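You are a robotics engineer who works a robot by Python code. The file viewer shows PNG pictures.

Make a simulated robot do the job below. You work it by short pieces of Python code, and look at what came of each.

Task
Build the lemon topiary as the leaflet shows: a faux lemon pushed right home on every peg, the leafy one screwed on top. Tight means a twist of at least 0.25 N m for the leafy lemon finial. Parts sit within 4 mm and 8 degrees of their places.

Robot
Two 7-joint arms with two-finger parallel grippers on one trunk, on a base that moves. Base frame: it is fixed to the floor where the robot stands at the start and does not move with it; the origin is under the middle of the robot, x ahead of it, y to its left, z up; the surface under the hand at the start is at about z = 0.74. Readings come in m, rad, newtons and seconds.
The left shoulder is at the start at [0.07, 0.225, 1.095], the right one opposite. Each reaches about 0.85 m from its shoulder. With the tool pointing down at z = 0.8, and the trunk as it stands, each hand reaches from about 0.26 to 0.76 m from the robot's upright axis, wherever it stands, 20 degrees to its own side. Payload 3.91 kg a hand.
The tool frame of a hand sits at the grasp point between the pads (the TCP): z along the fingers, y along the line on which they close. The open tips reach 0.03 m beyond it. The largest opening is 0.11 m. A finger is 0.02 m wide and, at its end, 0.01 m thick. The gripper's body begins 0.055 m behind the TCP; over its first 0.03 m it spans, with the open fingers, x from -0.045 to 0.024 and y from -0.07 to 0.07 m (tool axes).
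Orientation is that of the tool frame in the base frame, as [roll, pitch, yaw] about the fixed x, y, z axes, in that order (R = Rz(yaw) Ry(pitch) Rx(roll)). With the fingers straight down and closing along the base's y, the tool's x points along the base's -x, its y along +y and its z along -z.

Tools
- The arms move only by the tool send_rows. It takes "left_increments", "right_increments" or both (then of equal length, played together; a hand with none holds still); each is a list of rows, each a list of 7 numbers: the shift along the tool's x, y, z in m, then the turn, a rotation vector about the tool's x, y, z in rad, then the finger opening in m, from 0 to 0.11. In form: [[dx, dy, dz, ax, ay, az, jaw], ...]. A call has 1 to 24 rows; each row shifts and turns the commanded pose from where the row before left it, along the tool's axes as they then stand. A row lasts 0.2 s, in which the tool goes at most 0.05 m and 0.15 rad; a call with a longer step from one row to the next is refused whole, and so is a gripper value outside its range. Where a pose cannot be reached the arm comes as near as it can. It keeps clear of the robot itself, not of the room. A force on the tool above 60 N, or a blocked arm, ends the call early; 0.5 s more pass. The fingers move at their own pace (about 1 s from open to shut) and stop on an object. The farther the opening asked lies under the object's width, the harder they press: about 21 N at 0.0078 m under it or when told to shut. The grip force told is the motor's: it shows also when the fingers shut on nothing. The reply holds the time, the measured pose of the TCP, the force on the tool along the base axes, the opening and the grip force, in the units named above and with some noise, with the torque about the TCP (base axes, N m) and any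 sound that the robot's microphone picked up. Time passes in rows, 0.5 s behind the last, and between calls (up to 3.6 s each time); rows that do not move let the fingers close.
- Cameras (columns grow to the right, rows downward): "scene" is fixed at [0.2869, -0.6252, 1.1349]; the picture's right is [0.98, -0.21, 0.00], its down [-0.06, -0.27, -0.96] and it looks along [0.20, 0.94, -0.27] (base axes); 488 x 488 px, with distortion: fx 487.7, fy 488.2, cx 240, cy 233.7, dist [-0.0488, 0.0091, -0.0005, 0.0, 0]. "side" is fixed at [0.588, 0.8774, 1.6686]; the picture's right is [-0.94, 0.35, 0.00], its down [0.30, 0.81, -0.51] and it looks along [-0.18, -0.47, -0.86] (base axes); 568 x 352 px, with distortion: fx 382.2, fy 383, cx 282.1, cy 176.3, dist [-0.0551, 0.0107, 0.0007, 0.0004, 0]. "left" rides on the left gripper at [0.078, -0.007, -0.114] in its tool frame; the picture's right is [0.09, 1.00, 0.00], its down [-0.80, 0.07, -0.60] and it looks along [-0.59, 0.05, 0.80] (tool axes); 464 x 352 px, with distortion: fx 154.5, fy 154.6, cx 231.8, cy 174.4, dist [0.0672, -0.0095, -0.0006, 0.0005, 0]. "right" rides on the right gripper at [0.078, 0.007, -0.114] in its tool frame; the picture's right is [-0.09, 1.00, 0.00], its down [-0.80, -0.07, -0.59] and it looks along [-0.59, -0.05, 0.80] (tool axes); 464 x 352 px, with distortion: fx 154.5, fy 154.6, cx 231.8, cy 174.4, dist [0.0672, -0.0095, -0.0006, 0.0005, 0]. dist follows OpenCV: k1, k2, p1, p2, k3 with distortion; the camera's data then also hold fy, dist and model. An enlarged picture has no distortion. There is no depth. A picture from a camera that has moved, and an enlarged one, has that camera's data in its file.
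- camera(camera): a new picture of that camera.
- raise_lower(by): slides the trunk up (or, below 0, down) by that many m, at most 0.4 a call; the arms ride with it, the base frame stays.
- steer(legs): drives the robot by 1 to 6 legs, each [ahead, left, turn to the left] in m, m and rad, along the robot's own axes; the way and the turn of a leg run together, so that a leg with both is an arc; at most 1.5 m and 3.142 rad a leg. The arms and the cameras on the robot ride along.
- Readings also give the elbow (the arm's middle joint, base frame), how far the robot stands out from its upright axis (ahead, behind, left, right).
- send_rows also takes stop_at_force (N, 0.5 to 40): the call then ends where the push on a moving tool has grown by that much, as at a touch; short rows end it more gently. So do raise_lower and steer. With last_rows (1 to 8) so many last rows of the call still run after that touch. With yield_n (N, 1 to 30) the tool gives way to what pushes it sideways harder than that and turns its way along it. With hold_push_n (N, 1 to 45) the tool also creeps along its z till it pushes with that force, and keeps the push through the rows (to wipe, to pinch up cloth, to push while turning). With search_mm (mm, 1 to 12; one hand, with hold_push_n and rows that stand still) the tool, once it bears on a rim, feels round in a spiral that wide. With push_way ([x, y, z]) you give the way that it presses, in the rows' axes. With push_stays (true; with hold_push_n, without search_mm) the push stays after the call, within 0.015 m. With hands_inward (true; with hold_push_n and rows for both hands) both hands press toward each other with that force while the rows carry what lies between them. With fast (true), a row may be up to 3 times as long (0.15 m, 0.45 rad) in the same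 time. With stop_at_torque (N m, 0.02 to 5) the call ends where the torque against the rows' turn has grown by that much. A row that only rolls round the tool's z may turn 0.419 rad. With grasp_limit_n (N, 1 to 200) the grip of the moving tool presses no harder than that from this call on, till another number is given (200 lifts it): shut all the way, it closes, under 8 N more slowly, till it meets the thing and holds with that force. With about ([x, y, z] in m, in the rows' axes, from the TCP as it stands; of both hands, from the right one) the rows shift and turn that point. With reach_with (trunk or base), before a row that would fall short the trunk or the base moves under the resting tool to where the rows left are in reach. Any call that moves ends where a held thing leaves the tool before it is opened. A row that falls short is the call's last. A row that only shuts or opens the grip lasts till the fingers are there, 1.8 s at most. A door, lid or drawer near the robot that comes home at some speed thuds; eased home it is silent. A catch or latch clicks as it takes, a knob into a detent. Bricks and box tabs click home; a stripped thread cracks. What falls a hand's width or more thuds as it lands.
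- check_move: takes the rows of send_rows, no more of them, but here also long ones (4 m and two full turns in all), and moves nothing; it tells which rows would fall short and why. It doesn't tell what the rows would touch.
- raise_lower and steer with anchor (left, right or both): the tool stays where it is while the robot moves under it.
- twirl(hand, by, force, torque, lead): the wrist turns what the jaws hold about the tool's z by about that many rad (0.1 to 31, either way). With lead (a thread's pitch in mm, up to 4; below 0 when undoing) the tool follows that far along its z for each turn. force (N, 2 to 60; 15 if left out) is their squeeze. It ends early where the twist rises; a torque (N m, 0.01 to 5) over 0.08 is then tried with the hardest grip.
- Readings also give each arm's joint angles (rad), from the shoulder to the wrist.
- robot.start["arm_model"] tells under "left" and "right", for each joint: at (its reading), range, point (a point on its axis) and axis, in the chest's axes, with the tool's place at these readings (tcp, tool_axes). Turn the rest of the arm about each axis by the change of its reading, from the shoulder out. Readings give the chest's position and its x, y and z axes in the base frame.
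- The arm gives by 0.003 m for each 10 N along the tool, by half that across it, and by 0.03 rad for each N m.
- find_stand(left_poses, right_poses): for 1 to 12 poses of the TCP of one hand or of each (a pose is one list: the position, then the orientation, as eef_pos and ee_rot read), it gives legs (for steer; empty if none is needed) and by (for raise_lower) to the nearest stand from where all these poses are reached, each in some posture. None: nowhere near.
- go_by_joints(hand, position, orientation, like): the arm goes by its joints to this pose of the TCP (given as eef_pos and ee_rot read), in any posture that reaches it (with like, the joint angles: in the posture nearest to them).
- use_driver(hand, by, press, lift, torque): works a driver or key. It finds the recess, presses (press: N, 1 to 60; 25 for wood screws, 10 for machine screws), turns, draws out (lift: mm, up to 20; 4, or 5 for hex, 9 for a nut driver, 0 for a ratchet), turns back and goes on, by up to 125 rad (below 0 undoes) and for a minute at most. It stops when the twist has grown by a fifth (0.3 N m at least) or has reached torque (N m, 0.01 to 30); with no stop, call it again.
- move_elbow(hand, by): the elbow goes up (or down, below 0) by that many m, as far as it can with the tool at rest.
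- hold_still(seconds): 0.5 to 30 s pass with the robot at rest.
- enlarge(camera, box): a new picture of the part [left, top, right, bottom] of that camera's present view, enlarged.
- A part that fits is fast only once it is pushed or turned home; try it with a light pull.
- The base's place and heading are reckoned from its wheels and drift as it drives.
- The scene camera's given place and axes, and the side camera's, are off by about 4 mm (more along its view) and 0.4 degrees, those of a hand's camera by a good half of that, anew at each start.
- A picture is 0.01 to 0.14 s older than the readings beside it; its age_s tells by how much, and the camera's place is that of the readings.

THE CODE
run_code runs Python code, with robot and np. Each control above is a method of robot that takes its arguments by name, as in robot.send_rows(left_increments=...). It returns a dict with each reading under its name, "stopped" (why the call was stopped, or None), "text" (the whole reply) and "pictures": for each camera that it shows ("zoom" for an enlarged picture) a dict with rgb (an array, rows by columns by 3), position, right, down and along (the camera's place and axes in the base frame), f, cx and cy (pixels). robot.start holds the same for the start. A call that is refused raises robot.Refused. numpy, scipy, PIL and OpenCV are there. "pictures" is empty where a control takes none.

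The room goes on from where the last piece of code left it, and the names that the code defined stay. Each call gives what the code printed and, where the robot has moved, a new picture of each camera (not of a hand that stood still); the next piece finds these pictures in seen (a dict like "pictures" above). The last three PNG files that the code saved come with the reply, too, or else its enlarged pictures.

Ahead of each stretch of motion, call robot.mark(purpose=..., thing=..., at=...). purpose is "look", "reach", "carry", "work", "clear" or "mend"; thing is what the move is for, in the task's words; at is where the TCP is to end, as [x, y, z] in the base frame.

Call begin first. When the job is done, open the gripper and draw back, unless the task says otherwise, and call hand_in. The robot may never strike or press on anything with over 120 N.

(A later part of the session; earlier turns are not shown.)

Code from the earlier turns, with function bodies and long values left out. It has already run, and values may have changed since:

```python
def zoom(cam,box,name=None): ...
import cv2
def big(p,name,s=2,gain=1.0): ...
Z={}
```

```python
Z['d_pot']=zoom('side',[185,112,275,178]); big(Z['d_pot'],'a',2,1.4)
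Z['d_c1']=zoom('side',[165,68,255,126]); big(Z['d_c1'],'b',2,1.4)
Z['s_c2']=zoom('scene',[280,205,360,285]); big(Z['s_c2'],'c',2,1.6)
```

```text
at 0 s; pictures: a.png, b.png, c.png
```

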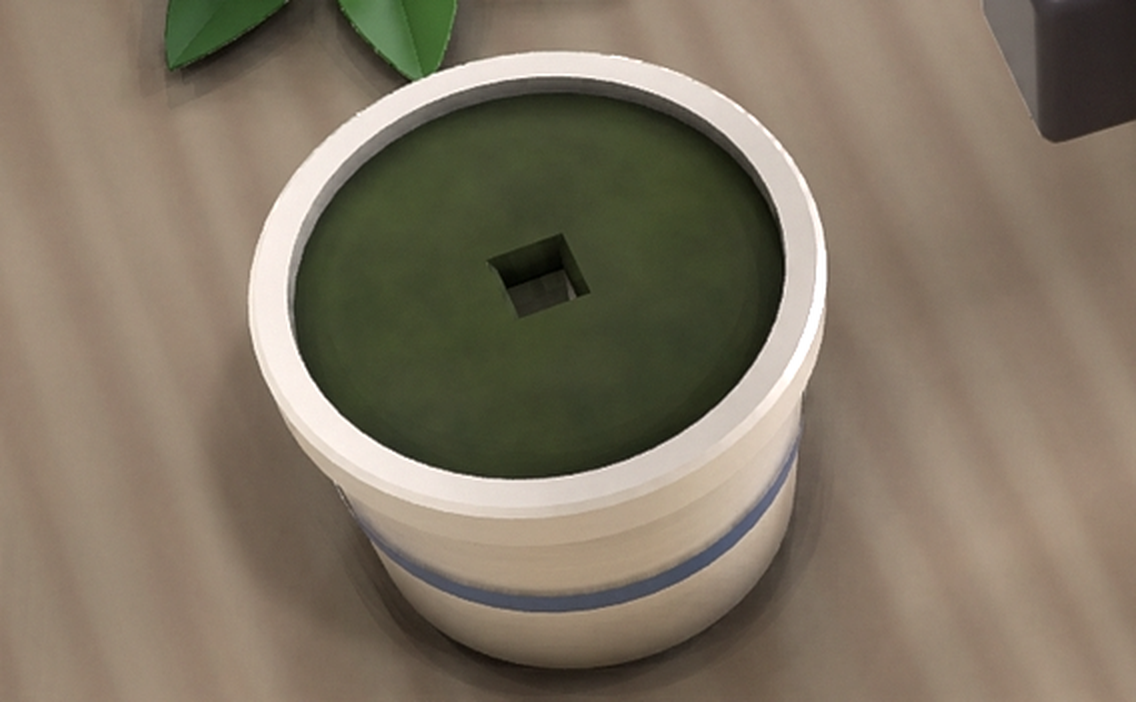

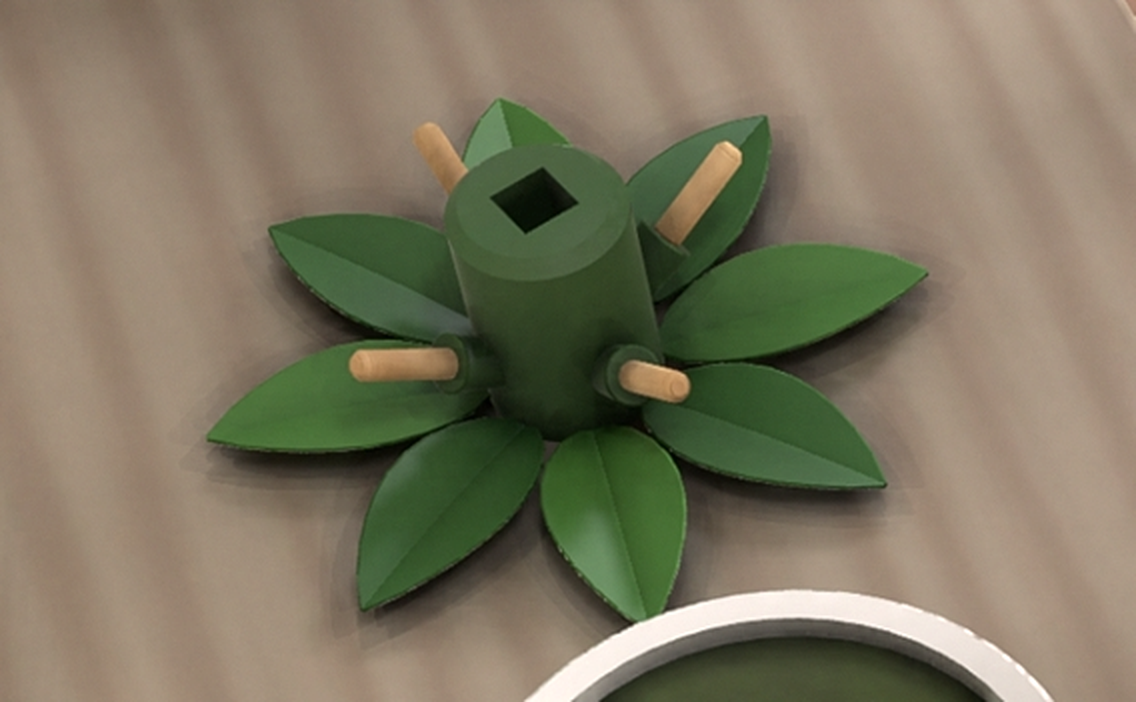

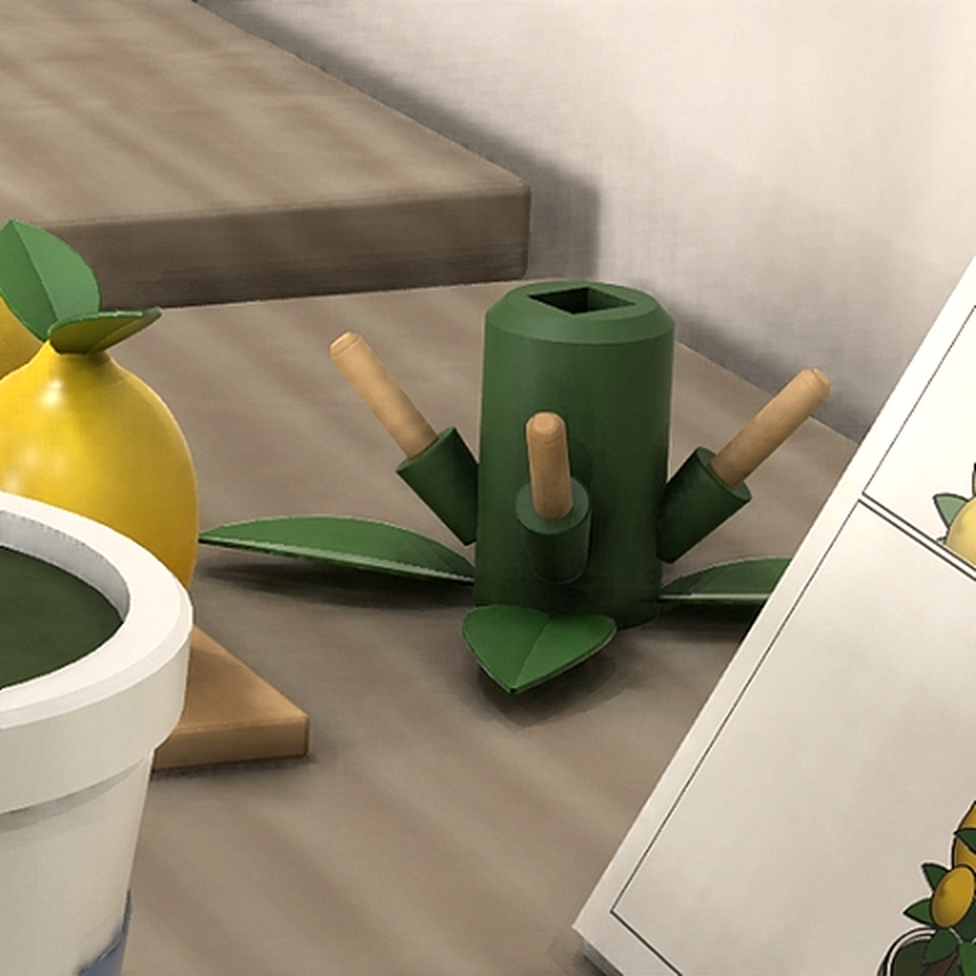

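```python
from scipy.spatial.transform import Rotation as Rot
from scipy.optimize import least_squares
np.set_printoptions(precision=4,suppress=True,linewidth=150)
CAM={'s':'scene','d':'side','l':'left','r':'right'}
def camR(p): 
    M=np.array([p['right'],p['down'],p['along']]).T
    u,_,vt=np.linalg.svd(M); return u@vt
obs=[]
def add(z,**pts):
    for k,uv in pts.items(): obs.append((z,k,np.array(uv,float)))
add('l_pot',Hmm=(388,372),Hmp=(472,373),Hpp=(496,446),Hpm=(416,450))
add('r_pot',Hmm=(432,357),Hmp=(513,344),Hpp=(501,422),Hpm=(422,432))
add('d_pot',Hpm=(487,261),Hmm=(563,233),Hmp=(590,293),Hpp=(520,318))
add('s_pot',Hmp=(399,252),Hpp=(506,243),Hmm=(430,286))
add('r_c1',cA=(405,424),cB=(455,400),cC=(480,454),cD=(432,477),L0=(430,29),L1=(671,139),L2=(757,383),L3=(667,592),L4=(479,673),L5=(279,602),L6=(160,399),L7=(208,152),P0=(355,224),P1=(624,338),P2=(529,590),P3=(285,496))
add('d_c1',cD=(490,198),cA=(542,167),cB=(579,202),cC=(527,234),L0=(929,273),L1=(887,486),L3=(363,611),L4=(207,438),L5=(269,228),L6=(499,98),L7=(766,116),P0=(729,151),P1=(679,387),P2=(358,365),P3=(427,130))
add('s_c1',cB=(449,269),cC=(513,250),cD=(562,281),cA=(497,300),L0=(23,569),L1=(110,394),L4=(955,492),L5=(947,690),L7=(227,756),P0=(262,442),P1=(338,254),P2=(722,296),P3=(693,490))
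add('l_pot',L2=(80,249),L3=(56,458))
add('d_c2',eD=(463,256),eA=(523,217),eB=(552,268),eC=(493,307),MA=(662,43),MB=(873,378),MC=(474,650),MD=(276,290),QA=(583,93),QB=(714,305),QC=(458,475),QD=(333,252))
add('s_c2',eB=(527,297),eC=(587,287),eD=(636,304),eA=(573,315),MB=(198,539),MA=(513,693),QB=(344,343),QA=(546,424),QD=(818,378),Tpm=(307,714))
add('r_tray',MB=(568,515),MA=(402,557),MD=(396,665),Tmm=(513,132),Tpm=(408,505),QB=(578,579),QA=(468,602),QD=(461,673),QC=(561,649))
add('l_tray',MA=(232,589),Tmm=(185,52),Tmp=(756,67),Tpm=(211,521))
add('d_tray',Tmm=(692,59),Tmp=(891,458),Tpm=(266,231))
add('s_stem',Tmp=(628,729),tip=(461,37),Smm=(441,99),Spm=(496,96),Smp=(430,91),Bmm=(460,542),Bpm=(514,538))
add('l_stem',tip=(582,540),Smm=(500,442),Smp=(636,436),Spp=(627,583),Spm=(499,588),Bmm=(442,344),Bmp=(531,341))
add('d_stem',tip=(639,79),Spm=(588,104),Spp=(622,153),Smp=(679,129),Bmp=(637,375),Bpm=(558,351))
def uv0(uv,s=2): return (np.array(uv,float)+0.5)/s-0.5
def ray0(p,uv,s=2):
    u=uv0(uv,s); d=camR(p)@np.array([(u[0]-p['cx'])/p['f'],(u[1]-p['cy'])/p['f'],1]); return np.array(p['position']),d/np.linalg.norm(d)
def tri(rays):
    A=np.zeros((3,3));b=np.zeros(3)
    for o,d in rays:
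        M=np.eye(3)-np.outer(d,d);A+=M;b+=M@o
    return np.linalg.solve(A,b)
names=sorted({k for _,k,_ in obs})
X0={k:tri([ray0(Z[z],uv) for z,kk,uv in obs if kk==k]) for k in names}
cams='sdlr'
def unpack(x):
    C={c:x[6*i:6*i+6] for i,c in enumerate(cams)}
    X={k:x[24+3*i:27+3*i] for i,k in enumerate(names)}
    return C,X
def projc(p,c,X,s=2):
    R=camR(p)@Rot.from_rotvec(c[3:]).as_matrix(); o=np.array(p['position'])+camR(p)@c[:3]
    q=(np.asarray(X)-o)@R
    return (np.stack([q[...,0]/q[...,2]*p['f']+p['cx'],q[...,1]/q[...,2]*p['f']+p['cy']],-1)+0.5)*s-0.5
def res(x):
    C,X=unpack(x); r=[]
    for z,k,uv in obs: r+=list((projc(Z[z],C[z[0]],X[k])-uv)/1.5)
    for c in cams:
        sp,sr=((0.003,0.005) if c in 'sd' else (0.0015,0.003))
        r+=list(C[c][:3]/np.array([sp,sp,sp*1.5]))+list(C[c][3:]/sr)
    return np.array(r)
x0=np.concatenate([np.zeros(24)]+[X0[k] for k in names])
sol=least_squares(res,x0,loss='soft_l1',x_scale=0.001)
C,X=unpack(sol.x)
for c in cams: print(c,C[c])
for k in names:
    e=[np.round(projc(Z[z],C[z[0]],X[k])-uv,0) for z,kk,uv in obs if kk==k]
    print(k,X[k],X[k]-X0[k],[list(map(int,a)) for a in e])
```

```text
s [ 0.002  -0.0021  0.0013  0.003  -0.0021  0.004 ]
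d [ 0.0002  0.0013 -0.0036  0.0031 -0.0007  0.0038]
l [-0.0005  0.0003  0.0012 -0.0006 -0.0006  0.0013]
r [-0.0002 -0.0015 -0.0011  0.0001  0.0026 -0.0003]
Bmm [0.3622 0.4998 0.8555] [ 0.0004 -0.0008  0.0066] [[0, 0], [0, 0]]
Bmp [0.3604 0.5157 0.8558] [ 0.0007 -0.0004  0.002 ] [[0, 0], [0, 0]]
Bpm [0.3778 0.501  0.8556] [0.0008 0.0014 0.0059] [[-1, 0], [0, 0]]
Hmm [0.5027 0.2454 0.841 ] [-0.001   0.0004  0.0037] [[-1, -1], [0, -2], [-1, 1], [1, 0]]
Hmp [0.5015 0.2656 0.841 ] [-0.001   0.0003  0.0039] [[0, 1], [0, -1], [0, 0], [0, 0]]
Hpm [0.5228 0.2467 0.841 ] [-0.0011  0.0001  0.0025] [[0, 0], [0, 2], [1, 0]]
Hpp [0.5209 0.2666 0.8411] [-0.001   0.0003  0.0039] [[1, 4], [-1, -2], [-3, 0], [-5, 0]]
L0 [0.4099 0.0163 0.7472] [-0.0008  0.0007  0.0055] [[0, 0], [0, 0], [0, 0]]
L1 [0.443  0.0842 0.7471] [-0.001   0.0003  0.0054] [[0, -1], [0, 0], [1, 0]]
L2 [0.515  0.1088 0.7465] [-0.0011  0.0012  0.0013] [[0, 0], [0, 0]]
L3 [0.5827 0.0753 0.7466] [-0.0015  0.0008  0.0035] [[0, -1], [-1, 0], [0, 0]]
L4 [0.6071 0.0038 0.7473] [-0.0018  0.0004  0.0049] [[0, -1], [-1, 0], [0, 0]]
L5 [ 0.5738 -0.0643  0.7472] [-0.0017  0.0008  0.005 ] [[0, -1], [0, 0], [1, 0]]
L6 [ 0.5024 -0.0886  0.7479] [-0.0019  0.003   0.0082] [[0, 0], [0, 0]]
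L7 [ 0.4345 -0.0557  0.7472] [-0.001   0.0009  0.0054] [[-1, 0], [1, 0], [0, 0]]
MA [0.7228 0.4462 0.7459] [-0.0016 -0.0007  0.0043] [[1, 1], [0, 0], [0, 1], [-1, -1]]
MB [0.6929 0.5585 0.7463] [-0.0013 -0.0007  0.0041] [[-6, 0], [-2, 0], [-1, -2]]
MC [0.5842 0.8866 1.6913] [ 0.019  -0.021  -0.0754] [[0, 0]]
MD [0.836  0.478  0.7452] [-0.0011 -0.0005  0.0032] [[0, 0], [0, 1]]
P0 [ 0.453  -0.0091  0.7844] [-0.0012  0.0007  0.0052] [[-1, 1], [3, 0], [0, 0]]
P1 [0.4894 0.0659 0.7849] [-0.0012  0.0003  0.0051] [[0, 0], [-2, 0], [-1, 0]]
P2 [0.5639 0.0291 0.7848] [-0.0016  0.0004  0.0048] [[1, 0], [1, -1], [2, 0]]
P3 [ 0.5272 -0.0454  0.7849] [-0.0014  0.0007  0.005 ] [[0, 2], [-1, 0], [-5, 0]]
QA [0.7388 0.4745 0.7934] [-0.0008 -0.      0.005 ] [[0, 0], [-1, 1], [1, 4]]
QB [0.7195 0.5428 0.7936] [-0.0015 -0.0006  0.0036] [[-1, 0], [-1, 0], [-2, -2]]
QC [0.7886 0.5625 0.7937] [-0.0007 -0.0004  0.0028] [[0, 0], [0, 1]]
QD [0.8077 0.4942 0.7935] [-0.0013 -0.0001  0.0044] [[1, 0], [0, 0], [1, 1]]
Smm [0.3623 0.4995 0.9845] [ 0.0005 -0.0011  0.0062] [[0, 0], [0, 0]]
Smp [0.3603 0.5155 0.9844] [ 0.0007 -0.      0.005 ] [[0, 1], [0, 0], [0, -1]]
Spm [0.3781 0.5017 0.9846] [0.0006 0.0002 0.0051] [[0, 0], [0, 0], [1, 0]]
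Spp [0.3761 0.5174 0.9849] [ 0.0004 -0.0005  0.0014] [[0, 0], [0, 0]]
Tmm [0.4413 0.4194 0.7433] [-0.0004 -0.0002  0.0024] [[1, 0], [-2, -1], [0, 2]]
Tmp [0.426  0.654  0.7485] [ 0.0003 -0.0009  0.006 ] [[0, 1], [2, -1], [0, 0]]
Tpm [0.6749 0.4351 0.7487] [-0.0017 -0.0003  0.005 ] [[0, 1], [1, 1], [1, 1], [0, -2]]
cA [ 0.5034 -0.0005  0.8052] [-0.0013  0.0005  0.0049] [[0, 1], [1, 0], [0, 0]]
cB [0.4981 0.0149 0.8051] [-0.0012  0.0004  0.0049] [[-1, 1], [0, 1], [-1, 0]]
cC [0.5136 0.0205 0.805 ] [-0.0013  0.0004  0.0049] [[0, -1], [-1, 0], [0, 0]]
cD [0.519  0.0051 0.805 ] [-0.0014  0.0004  0.0048] [[0, -1], [0, 0], [1, 0]]
eA [0.7576 0.5081 0.8067] [-0.0003  0.      0.0054] [[0, 0], [0, 0]]
eB [0.7535 0.5239 0.8067] [-0.0002  0.0001  0.0055] [[0, 0], [0, 0]]
eC [0.7692 0.5287 0.8067] [-0.0003  0.      0.0054] [[1, 0], [1, 0]]
eD [0.7738 0.5129 0.8068] [-0.0003  0.      0.0054] [[0, 0], [0, 0]]
tip [0.3693 0.5085 1.0008] [0.0007 0.0002 0.0051] [[0, -1], [0, 0], [0, 1]]
at 0 s; pictures: none, as the robot has not moved
```

```python
Z['s_lh']=zoom('scene',[125,5,255,135]); big(Z['s_lh'],'a',2,2.0)
Z['s_rh']=zoom('scene',[205,0,335,130]); big(Z['s_rh'],'b',2,2.0)
Z['d_rob']=zoom('side',[230,0,450,230]); big(Z['d_rob'],'c',2.5,1.6)
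```

```text
at 0 s; pictures: a.png, b.png, c.png
```

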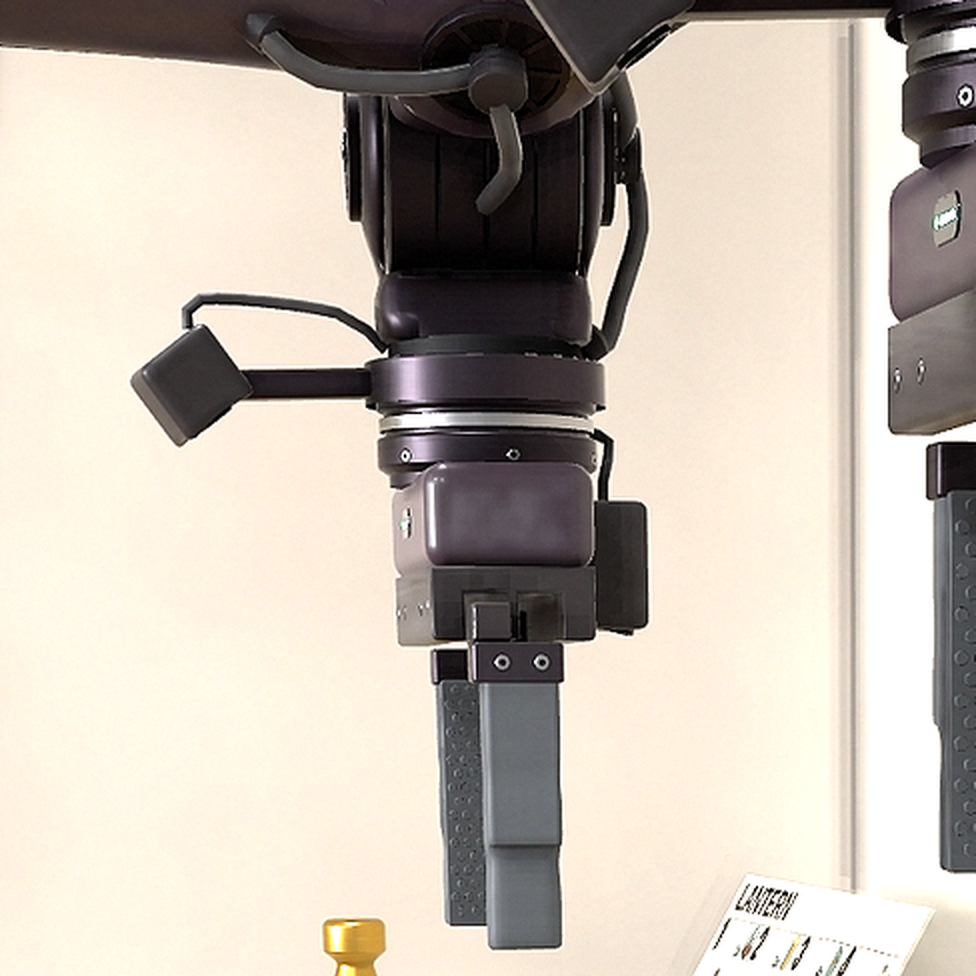

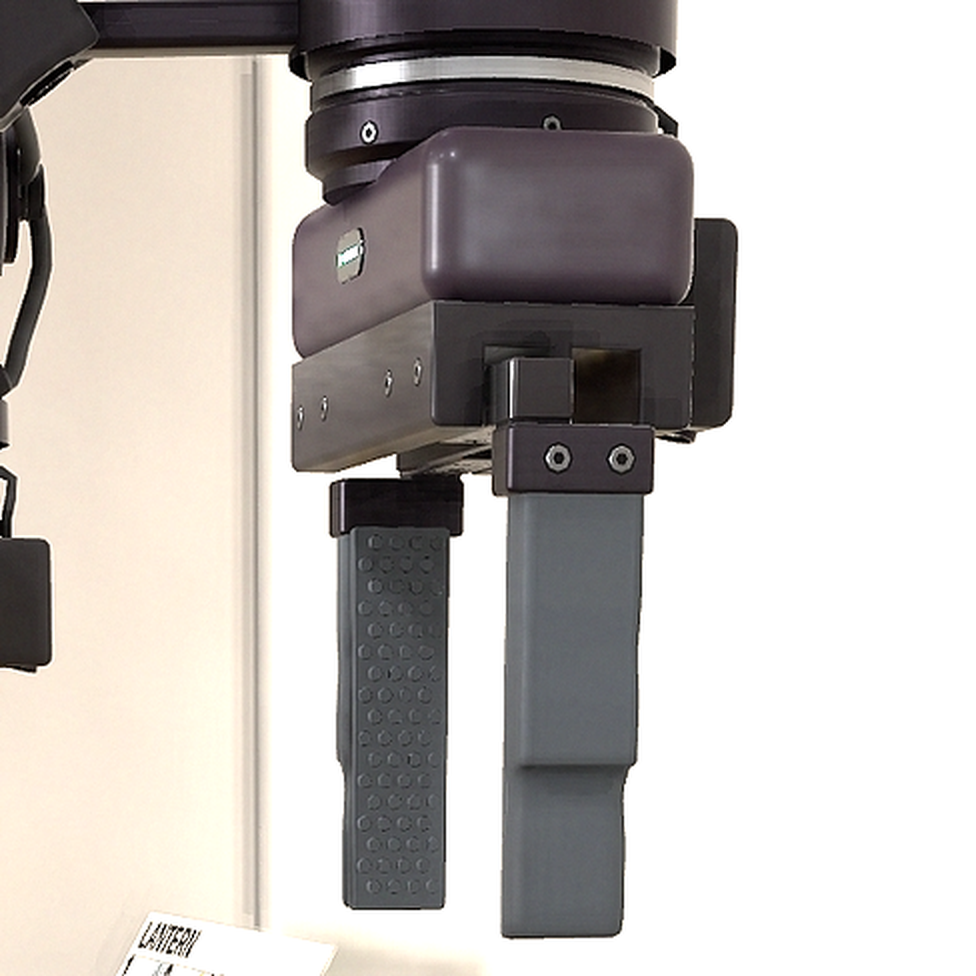

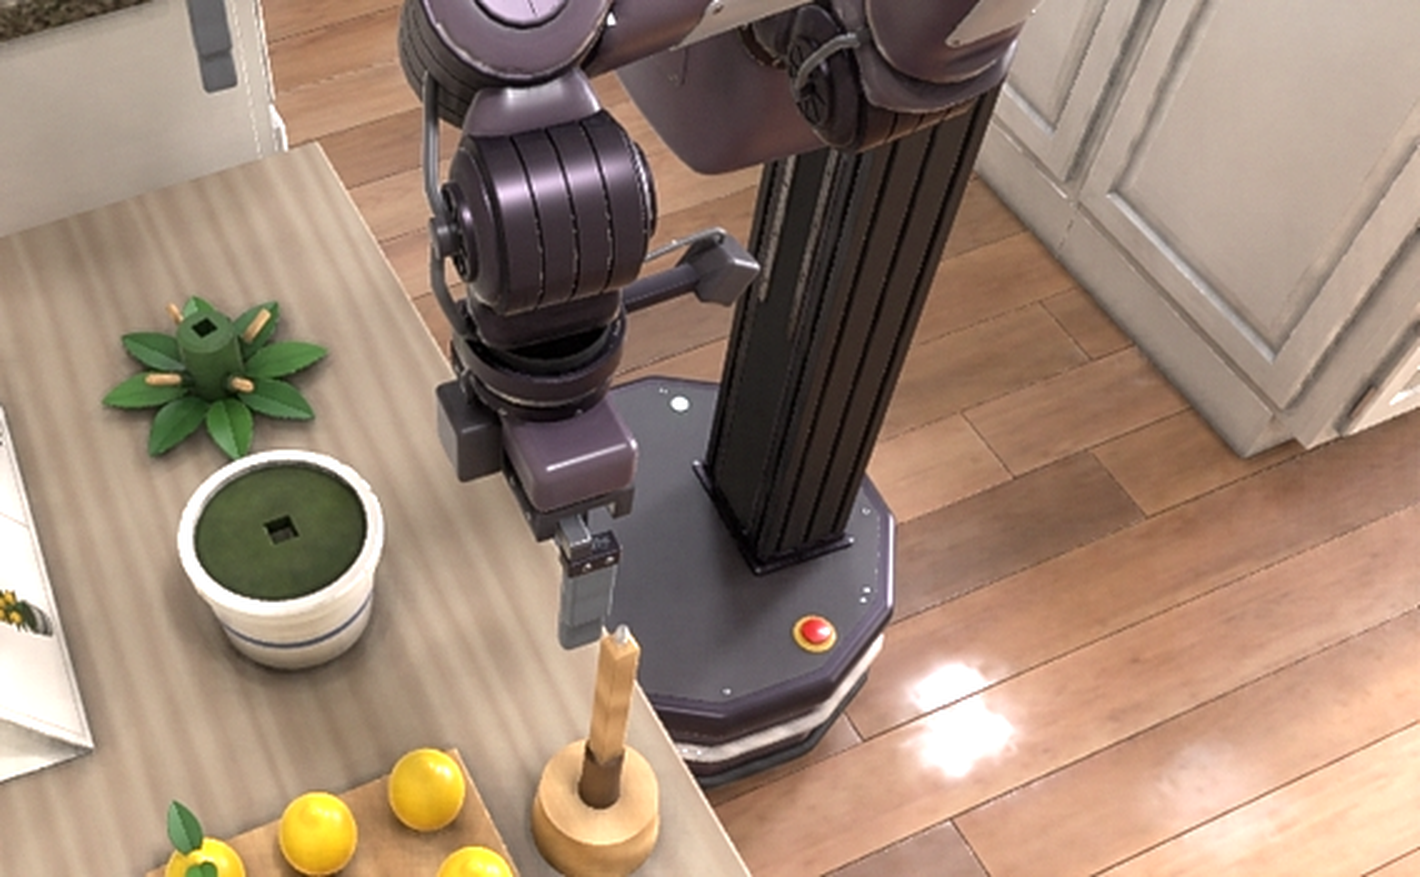

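```python
Z['s_lem']=zoom('scene',[185,195,305,285]); big(Z['s_lem'],'a',2,1.4)
Z['s_tab']=zoom('scene',[0,150,338,488]); big(Z['s_tab'],'b',2,1.4)
Z['l_all']=zoom('left',[0,0,464,240]); big(Z['l_all'],'c',3,1.2)
```

```text
at 0 s; pictures: a.png, b.png, c.png
```

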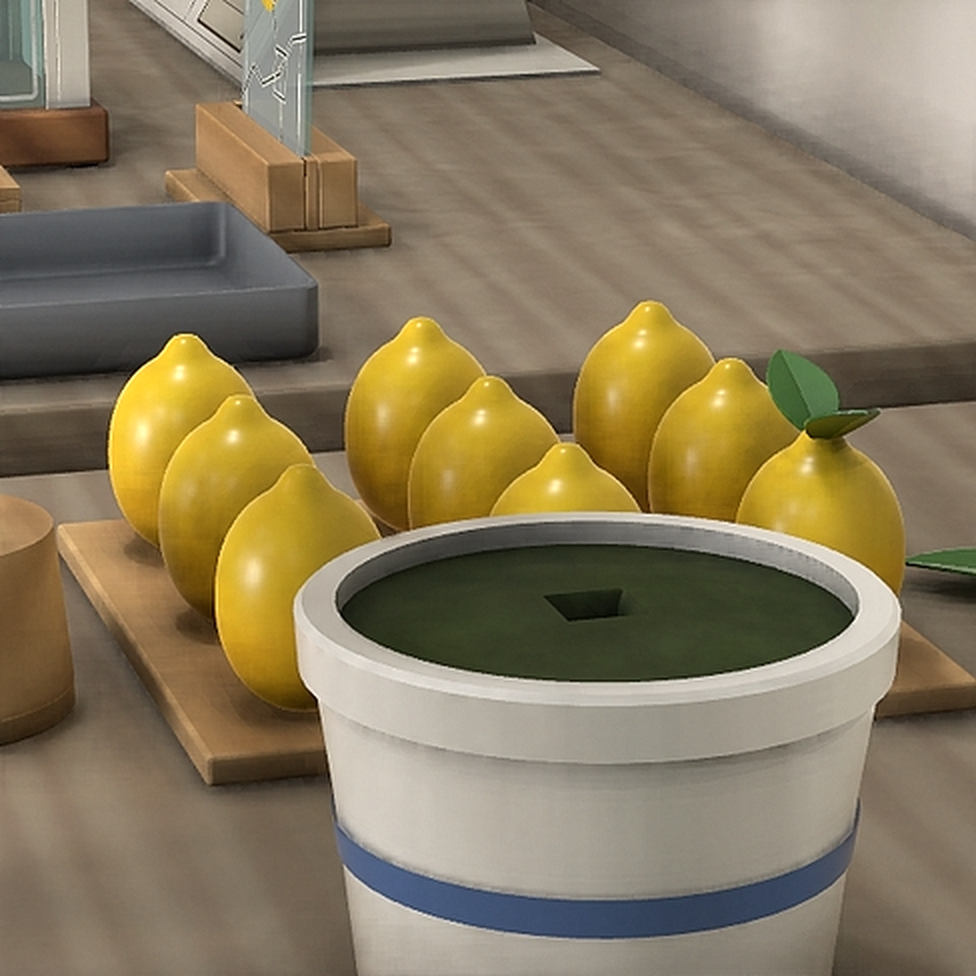

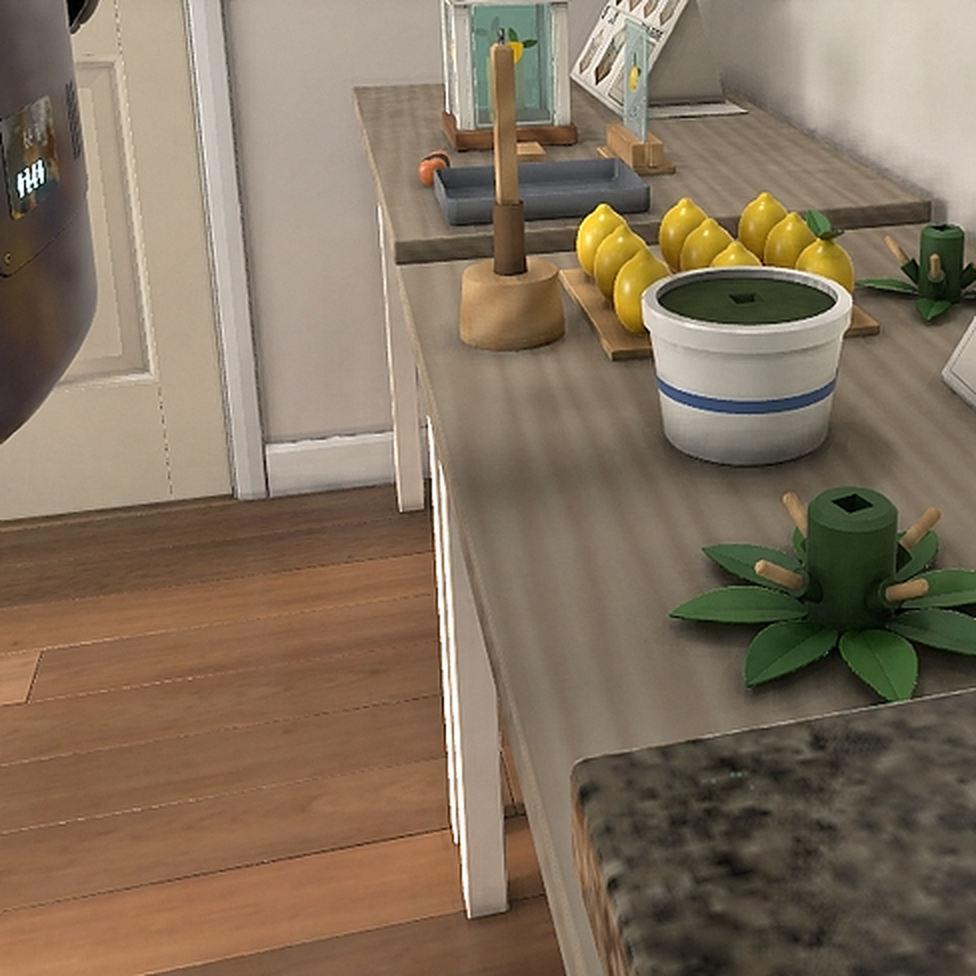

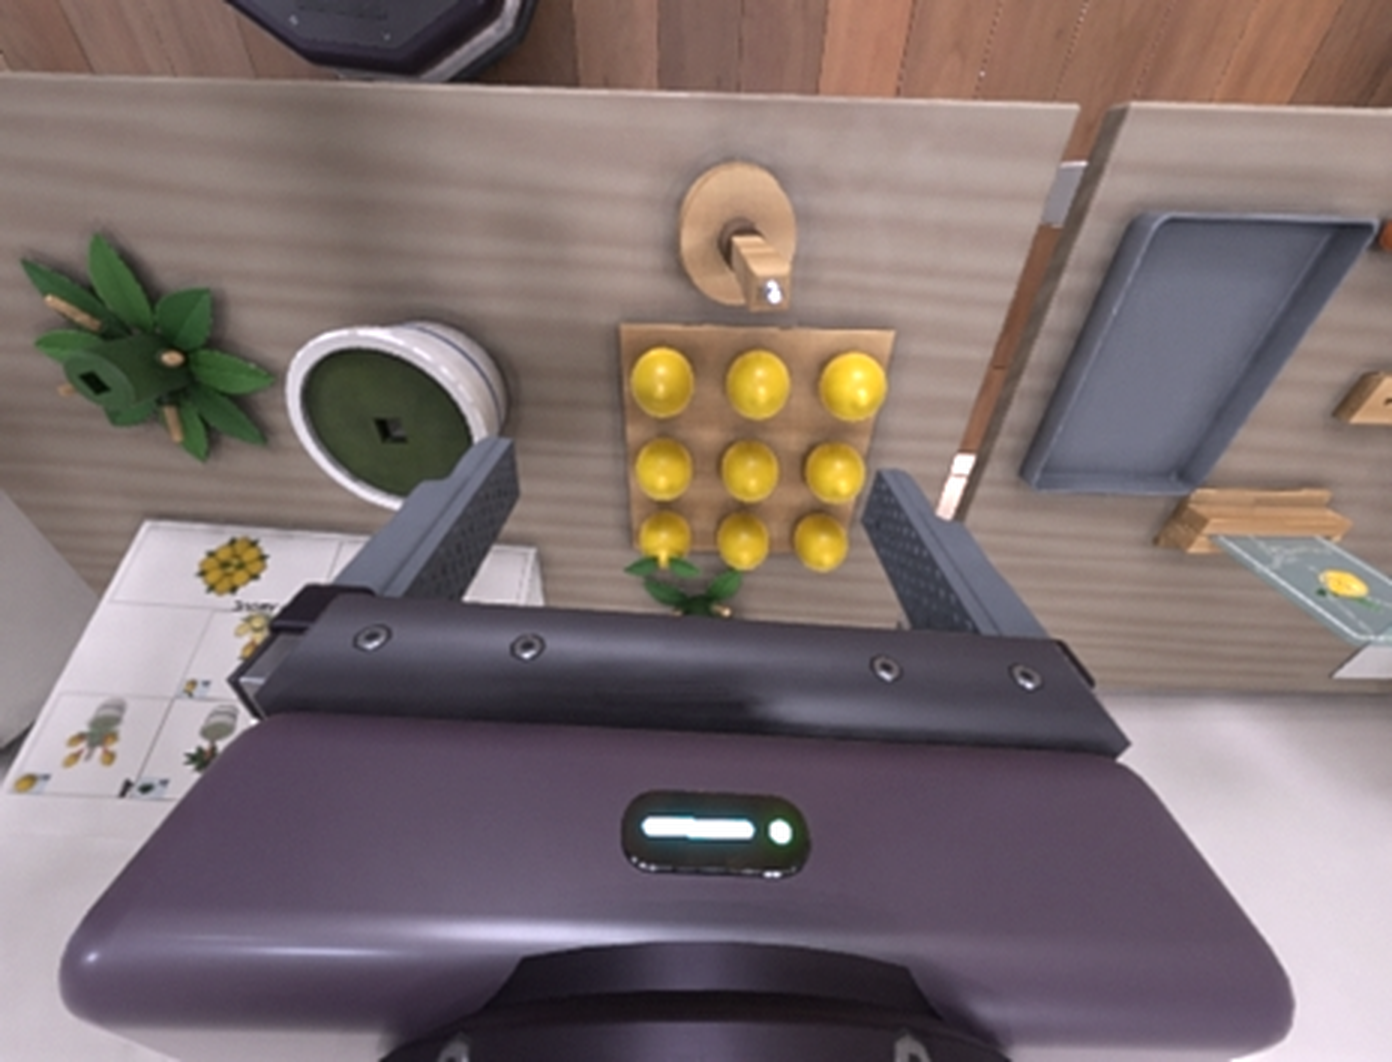

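```python
def Rof(rpy): return Rot.from_euler('xyz',rpy).as_matrix()
S=robot.start
TL=(np.array(S['left_eef_pos']),Rof(S['left_ee_rot'])); TR=(np.array(S['right_eef_pos']),Rof(S['right_ee_rot']))
for z,T,uvs in (('s_lh',TL,[(489,948),(560,948),(444,925)]),('s_rh',TR,[(502,937),(621,937),(344,908),(446,908)])):
    for loc in ([0.01,-0.065,0.03],[-0.01,-0.065,0.03],[0.01,0.055,0.03],[-0.01,0.055,0.03],[0.01,0.065,0.03]):
        P=T[0]+T[1]@np.array(loc)
        print(z,loc,projc(Z[z],C['s'],P),projc(Z[z],np.zeros(6),P))
    print(uvs)
def rayc(z,uv,s=2,Cc=None):
    p=Z[z]; c=(Cc or C)[z[0]]
    R=camR(p)@Rot.from_rotvec(c[3:]).as_matrix(); o=np.array(p['position'])+camR(p)@c[:3]
    u=uv0(uv,s); d=np.stack([(u[...,0]-p['cx'])/p['f'],(u[...,1]-p['cy'])/p['f'],np.ones_like(u[...,0])],-1)@R.T
    return o,d/np.linalg.norm(d,axis=-1,keepdims=True)
def onz(z,uv,h,s=2):
    o,d=rayc(z,uv,s); return o+d*((h-o[2])/d[...,2])[...,None]
def yellow(rgb):
    hsv=cv2.cvtColor(rgb,cv2.COLOR_RGB2HSV)
    m=((hsv[...,0]>=19)&(hsv[...,0]<=34)&(hsv[...,1]>150)&(hsv[...,2]>50)).astype(np.uint8)
    return m
from scipy import ndimage as ndi
for z in ('l_tray','d_tray'):
    m=ndi.binary_fill_holes(ndi.binary_closing(yellow(Z[z]['rgb']),iterations=2))
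    lab,n=ndi.label(m)
    for i in range(1,n+1):
        a=(lab==i).sum()
        if a>300:
            cy,cx=ndi.center_of_mass(lab==i); print(z,a,round(cx*2+.5,1),round(cy*2+.5,1),onz(z,(cx,cy),0.785,1))
```

```text
s_lh [0.01, -0.065, 0.03] [487.8379 951.4061] [490.5522 932.0079]
s_lh [-0.01, -0.065, 0.03] [557.6568 950.1911] [560.3273 931.131 ]
s_lh [0.01, 0.055, 0.03] [446.4407 926.9687] [448.4851 908.0003]
s_lh [-0.01, 0.055, 0.03] [509.4804 925.9593] [511.5004 907.2946]
s_lh [0.01, 0.065, 0.03] [443.3598 925.1499] [445.3537 906.2132]
[(489, 948), (560, 948), (444, 925)]
s_rh [0.01, -0.065, 0.03] [512.2587 934.4935] [519.2015 913.922 ]
s_rh [-0.01, -0.065, 0.03] [622.3522 932.9498] [629.0299 912.9431]
s_rh [0.01, 0.055, 0.03] [351.4553 906.3989] [357.0104 886.6704]
s_rh [-0.01, 0.055, 0.03] [445.6472 905.2433] [451.0347 885.9898]
s_rh [0.01, 0.065, 0.03] [340.2513 904.4414] [345.7043 884.7707]
[(502, 937), (621, 937), (344, 908), (446, 908)]
l_tray 3562 271.2 173.5 [0.4745 0.4596 0.785 ]
l_tray 3507 470.8 180.2 [0.4702 0.5394 0.785 ]
l_tray 3658 668.2 183.4 [0.4646 0.6186 0.785 ]
l_tray 2715 274.2 357.1 [0.5555 0.4647 0.785 ]
l_tray 2730 453.6 360.9 [0.5504 0.5445 0.785 ]
l_tray 2823 631.7 363.2 [0.5446 0.6239 0.785 ]
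l_tray 2109 276.4 498.7 [0.6318 0.4695 0.785 ]
l_tray 2234 439.3 506.5 [0.6295 0.5493 0.785 ]
l_tray 2288 601.6 508.7 [0.6238 0.6289 0.785 ]
d_tray 2141 652.1 111.7 [0.4761 0.4598 0.785 ]
d_tray 2249 502.1 172.7 [0.5561 0.4648 0.785 ]
d_tray 2331 348.4 239.1 [0.6358 0.4718 0.785 ]
d_tray 2357 718.2 246.9 [0.4706 0.5391 0.785 ]
d_tray 2461 562.8 313.3 [0.5509 0.5443 0.785 ]
d_tray 2653 402.5 382.9 [0.631 0.55  0.785]
d_tray 2584 788.6 395.9 [0.4661 0.6195 0.785 ]
d_tray 2739 629.1 467.6 [0.5459 0.6247 0.785 ]
d_tray 2904 463.8 542.1 [0.6256 0.63   0.785 ]
at 0 s; pictures: none, as the robot has not moved
```

```python
def near_axis(z,uv,xy,s=2):
    o,d=rayc(z,uv,s); 
    t=((np.array(xy)-o[:2])@d[:2])/(d[:2]@d[:2]); P=o+t*d
    return P[2],np.linalg.norm(P[:2]-xy)
g0=np.array([0.5504,0.5445]); ya=np.radians(3.7); ex=np.array([np.cos(ya),np.sin(ya)]); ey=np.array([-ex[1],ex[0]])
LEM={(i,j):g0+0.08*(i-1)*ex+0.08*(j-1)*ey for i in range(3) for j in range(3)}
print(LEM)
for k,uv in {(0,0):(297,464),(0,1):(238,395),(0,2):(182,334),(1,0):(564,443),(1,1):(488,376),(1,2):(421,317),(2,1):(729,358),(2,2):(649,300)}.items(): print(k,near_axis('s_lem',uv,LEM[k]))
for uv in [(216,585),(230,535),(255,502),(278,480),(222,635),(245,678),(275,704),(300,711)]: print('A00',uv,near_axis('s_lem',uv,LEM[(0,0)]))
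print('finial',near_axis('s_lem',(778,350),LEM[(2,0)]),near_axis('s_lem',(905,545),LEM[(2,0)]),near_axis('s_lem',(822,430),LEM[(2,0)]))
def tric(*a): return tri([rayc(z,uv) for z,uv in a])
print('finial leaves',tric(('l_tray',(191,567)),('d_tray',(304,129)),('s_lem',(879,409))),tric(('l_tray',(353,572)),('d_tray',(352,264)),('s_lem',(778,350))))
# peg bases
c1=np.mean([X[k] for k in('cA','cB','cC','cD')],0); c2=np.mean([X[k] for k in('eA','eB','eC','eD')],0)
print(c1,c2)
for nm,c,tip,o in (('P0',c1,X['P0'],[('r_c1',(401,298)),('d_c1',(668,235)),('s_c1',(362,484))]),('P3',c1,X['P3'],[('r_c1',(357,455)),('s_c1',(603,514))]),('P1',c1,X['P1'],[('r_c1',(551,360)),('d_c1',(630,374))]),('P2',c1,X['P2'],[('d_c1',(450,364)),('s_c1',(642,388)),('r_c1',(501,508))]),
                   ('QB',c2,X['QB'],[('d_c2',(662,324)),('s_c2',(423,447))]),('QA',c2,X['QA'],[('d_c2',(583,187)),('s_c2',(552,505))]),('QD',c2,X['QD'],[('d_c2',(425,287)),('s_c2',(724,474))])):
    b=tric(*o); v=tip-b
    print(nm,'base r,z',np.linalg.norm(b[:2]-c[:2]),b[2],'tip',np.linalg.norm(tip[:2]-c[:2]),tip[2],'len',np.linalg.norm(v),'elev',np.degrees(np.arcsin(v[2]/np.linalg.norm(v))),'az',np.degrees(np.arctan2(*(tip-c)[1::-1])))
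print('hub1 r',near_axis('s_c1',(386,300),c1[:2]),near_axis('s_c1',(623,300),c1[:2]),'hub2',near_axis('s_c2',(485,330),c2[:2]),near_axis('s_c2',(675,330),c2[:2]))
pot=np.mean([X[k] for k in('Hmm','Hmp','Hpm','Hpp')],0)
print('pot',pot,[near_axis('s_pot',uv,pot[:2]) for uv in [(67,272),(876,275),(75,355),(153,770),(783,775)]])
st=X['tip']
print('stem',[near_axis('s_stem',uv,st[:2]) for uv in [(438,537),(526,535),(440,730),(538,730),(351,738),(628,728),(344,905),(646,905),(461,80)]])
Z['d_leaf']=zoom('side',[60,30,190,200])
print('leaflet',onz('d_leaf',(975,855),0.741,2.5),onz('d_leaf',(833,315),0.741,2.5))
Z['s_leaf']=zoom('scene',[325,155,488,375])
print('leaflet top',tri([rayc('d_leaf',(466,683),2.5),rayc('s_leaf',(264,17),1)]))
print('table front',onz('d_tray',(960,0),0.74),onz('d_tray',(1135,300),0.74),'wall',onz('d_c2',(90,350),0.74))
print('legs',onz('s_tab',(487,915),0.0),onz('s_tab',(455,843),0.0),onz('s_tab',(410,510),0.0))
```

```text
{(0, 0): array([0.4757, 0.4595]), (0, 1): array([0.4706, 0.5393]), (0, 2): array([0.4654, 0.6192]), (1, 0): array([0.5556, 0.4647]), (1, 1): array([0.5504, 0.5445]), (1, 2): array([0.5452, 0.6243]), (2, 0): array([0.6354, 0.4698]), (2, 1): array([0.6302, 0.5497]), (2, 2): array([0.6251, 0.6295])}
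(0, 0) (np.float64(0.8215828250520085), np.float64(0.0010575811568428115))
(0, 1) (np.float64(0.8216208003906829), np.float64(0.0002862657614588465))
(0, 2) (np.float64(0.8216570049604243), np.float64(0.000745054117210349))
(1, 0) (np.float64(0.8214080405532541), np.float64(0.0004382803711636124))
(1, 1) (np.float64(0.8215958749433965), np.float64(0.00028961717933056276))
(1, 2) (np.float64(0.8216352122389599), np.float64(5.8647380468897625e-06))
(2, 1) (np.float64(0.8214462550353308), np.float64(0.000520026459980043))
(2, 2) (np.float64(0.8218099237120954), np.float64(0.0004538553613715875))
A00 (216, 585) (np.float64(0.7855628065426716), np.float64(0.025108573238874214))
A00 (230, 535) (np.float64(0.8006208175350575), np.float64(0.020757280532855773))
A00 (255, 502) (np.float64(0.8103990933063615), np.float64(0.013353718003000729))
A00 (278, 480) (np.float64(0.816877226747489), np.float64(0.006607904301078973))
A00 (222, 635) (np.float64(0.7702214211256153), np.float64(0.0236707861633764))
A00 (245, 678) (np.float64(0.7567781739309702), np.float64(0.01721589017441567))
A00 (275, 704) (np.float64(0.7484960990764358), np.float64(0.008578001962074042))
A00 (300, 711) (np.float64(0.7461634933077814), np.float64(0.0012836322678443732))
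finial (np.float64(0.8434669173513971), np.float64(0.013206769141371798)) (np.float64(0.783849159502102), np.float64(0.025948585976315677)) (np.float64(0.8190089510027179), np.float64(0.0003485236009196316))
finial leaves [0.6394 0.4333 0.8344] [0.634  0.5071 0.8348]
[0.5085 0.01   0.805 ] [0.7635 0.5184 0.8067]
P0 base r,z 0.03494600663764847 0.7684791441930368 tip 0.05870866506645852 0.7844490043665419 len 0.028630542890879122 elev 33.90317038640325 az -161.05702491292053
P3 base r,z 0.03471369183138223 0.7683787363396954 tip 0.05844423284372539 0.7849105382554952 len 0.028921276402885682 elev 34.86284069590527 az -71.3852277636429
P1 base r,z 0.03438517901435031 0.7687817544003025 tip 0.05911178239518947 0.7848841979259191 len 0.02950822123870208 elev 33.072065423261876 az 108.85583939254198
P2 base r,z 0.03532048666968802 0.7691296560829395 tip 0.0585268124609218 0.7848112994165549 len 0.02800826497438804 elev 34.04842751637157 az 19.086490054230598
QB base r,z 0.03198431467428805 0.771485818582512 tip 0.05032770188219315 0.7935910560551395 len 0.02874313778991961 elev 50.269677064812825 az 150.9924703300677
QA base r,z 0.032210491636274194 0.7708250484009735 tip 0.050411654396826655 0.7934115789764062 len 0.02900762558786246 elev 51.136327034491416 az -119.41946808495865
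QD base r,z 0.03239188206303353 0.7711041172863349 tip 0.050289341905337764 0.7934663627101577 len 0.028643391030547482 elev 51.3258320017214 az -28.68943902186976
hub1 r (np.float64(0.7984936231334618), np.float64(0.02391284406922104)) (np.float64(0.8012244374913291), np.float64(0.023702754083794266)) hub2 (np.float64(0.7994204408602001), np.float64(0.019877617873521686)) (np.float64(0.8012470486442504), np.float64(0.019924645827364616))
pot [0.512  0.2561 0.841 ] [(np.float64(0.8408382477955598), np.float64(0.07232381673256796)), (np.float64(0.8414686188409987), np.float64(0.07332719596791208)), (np.float64(0.82499555354213), np.float64(0.07111203757585627)), (np.float64(0.7432191837062421), np.float64(0.05784388518258978)), (np.float64(0.74366350295293), np.float64(0.05883863763399929))]
stem [(np.float64(0.8550204781718038), np.float64(0.012847644663151823)), (np.float64(0.8546166060041799), np.float64(0.012750033811129784)), (np.float64(0.7960331992205039), np.float64(0.01482409633632927)), (np.float64(0.7946772876972912), np.float64(0.014045823679837687)), (np.float64(0.7951675136575609), np.float64(0.040962841704265264)), (np.float64(0.7944415958043658), np.float64(0.04073813373099889)), (np.float64(0.7432618828958435), np.float64(0.045586963791780004)), (np.float64(0.7384094543900974), np.float64(0.044432511700362574)), (np.float64(0.9884552979472464), np.float64(0.0005692381658281615))]
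leaflet [0.6885 0.3204 0.741 ] [ 0.686  -0.1021  0.741 ]
leaflet top [0.8388 0.3242 1.0028]
table front [0.292  0.4347 0.74  ] [0.2808 0.6221 0.74  ] wall [0.887  0.4744 0.74  ]
legs [0.3239 0.6733 0.    ] [0.2942 0.7987 0.    ] [0.2536 1.6983 0.    ]
at 0 s; pictures: 032_zoom.png, 033_zoom.png
```

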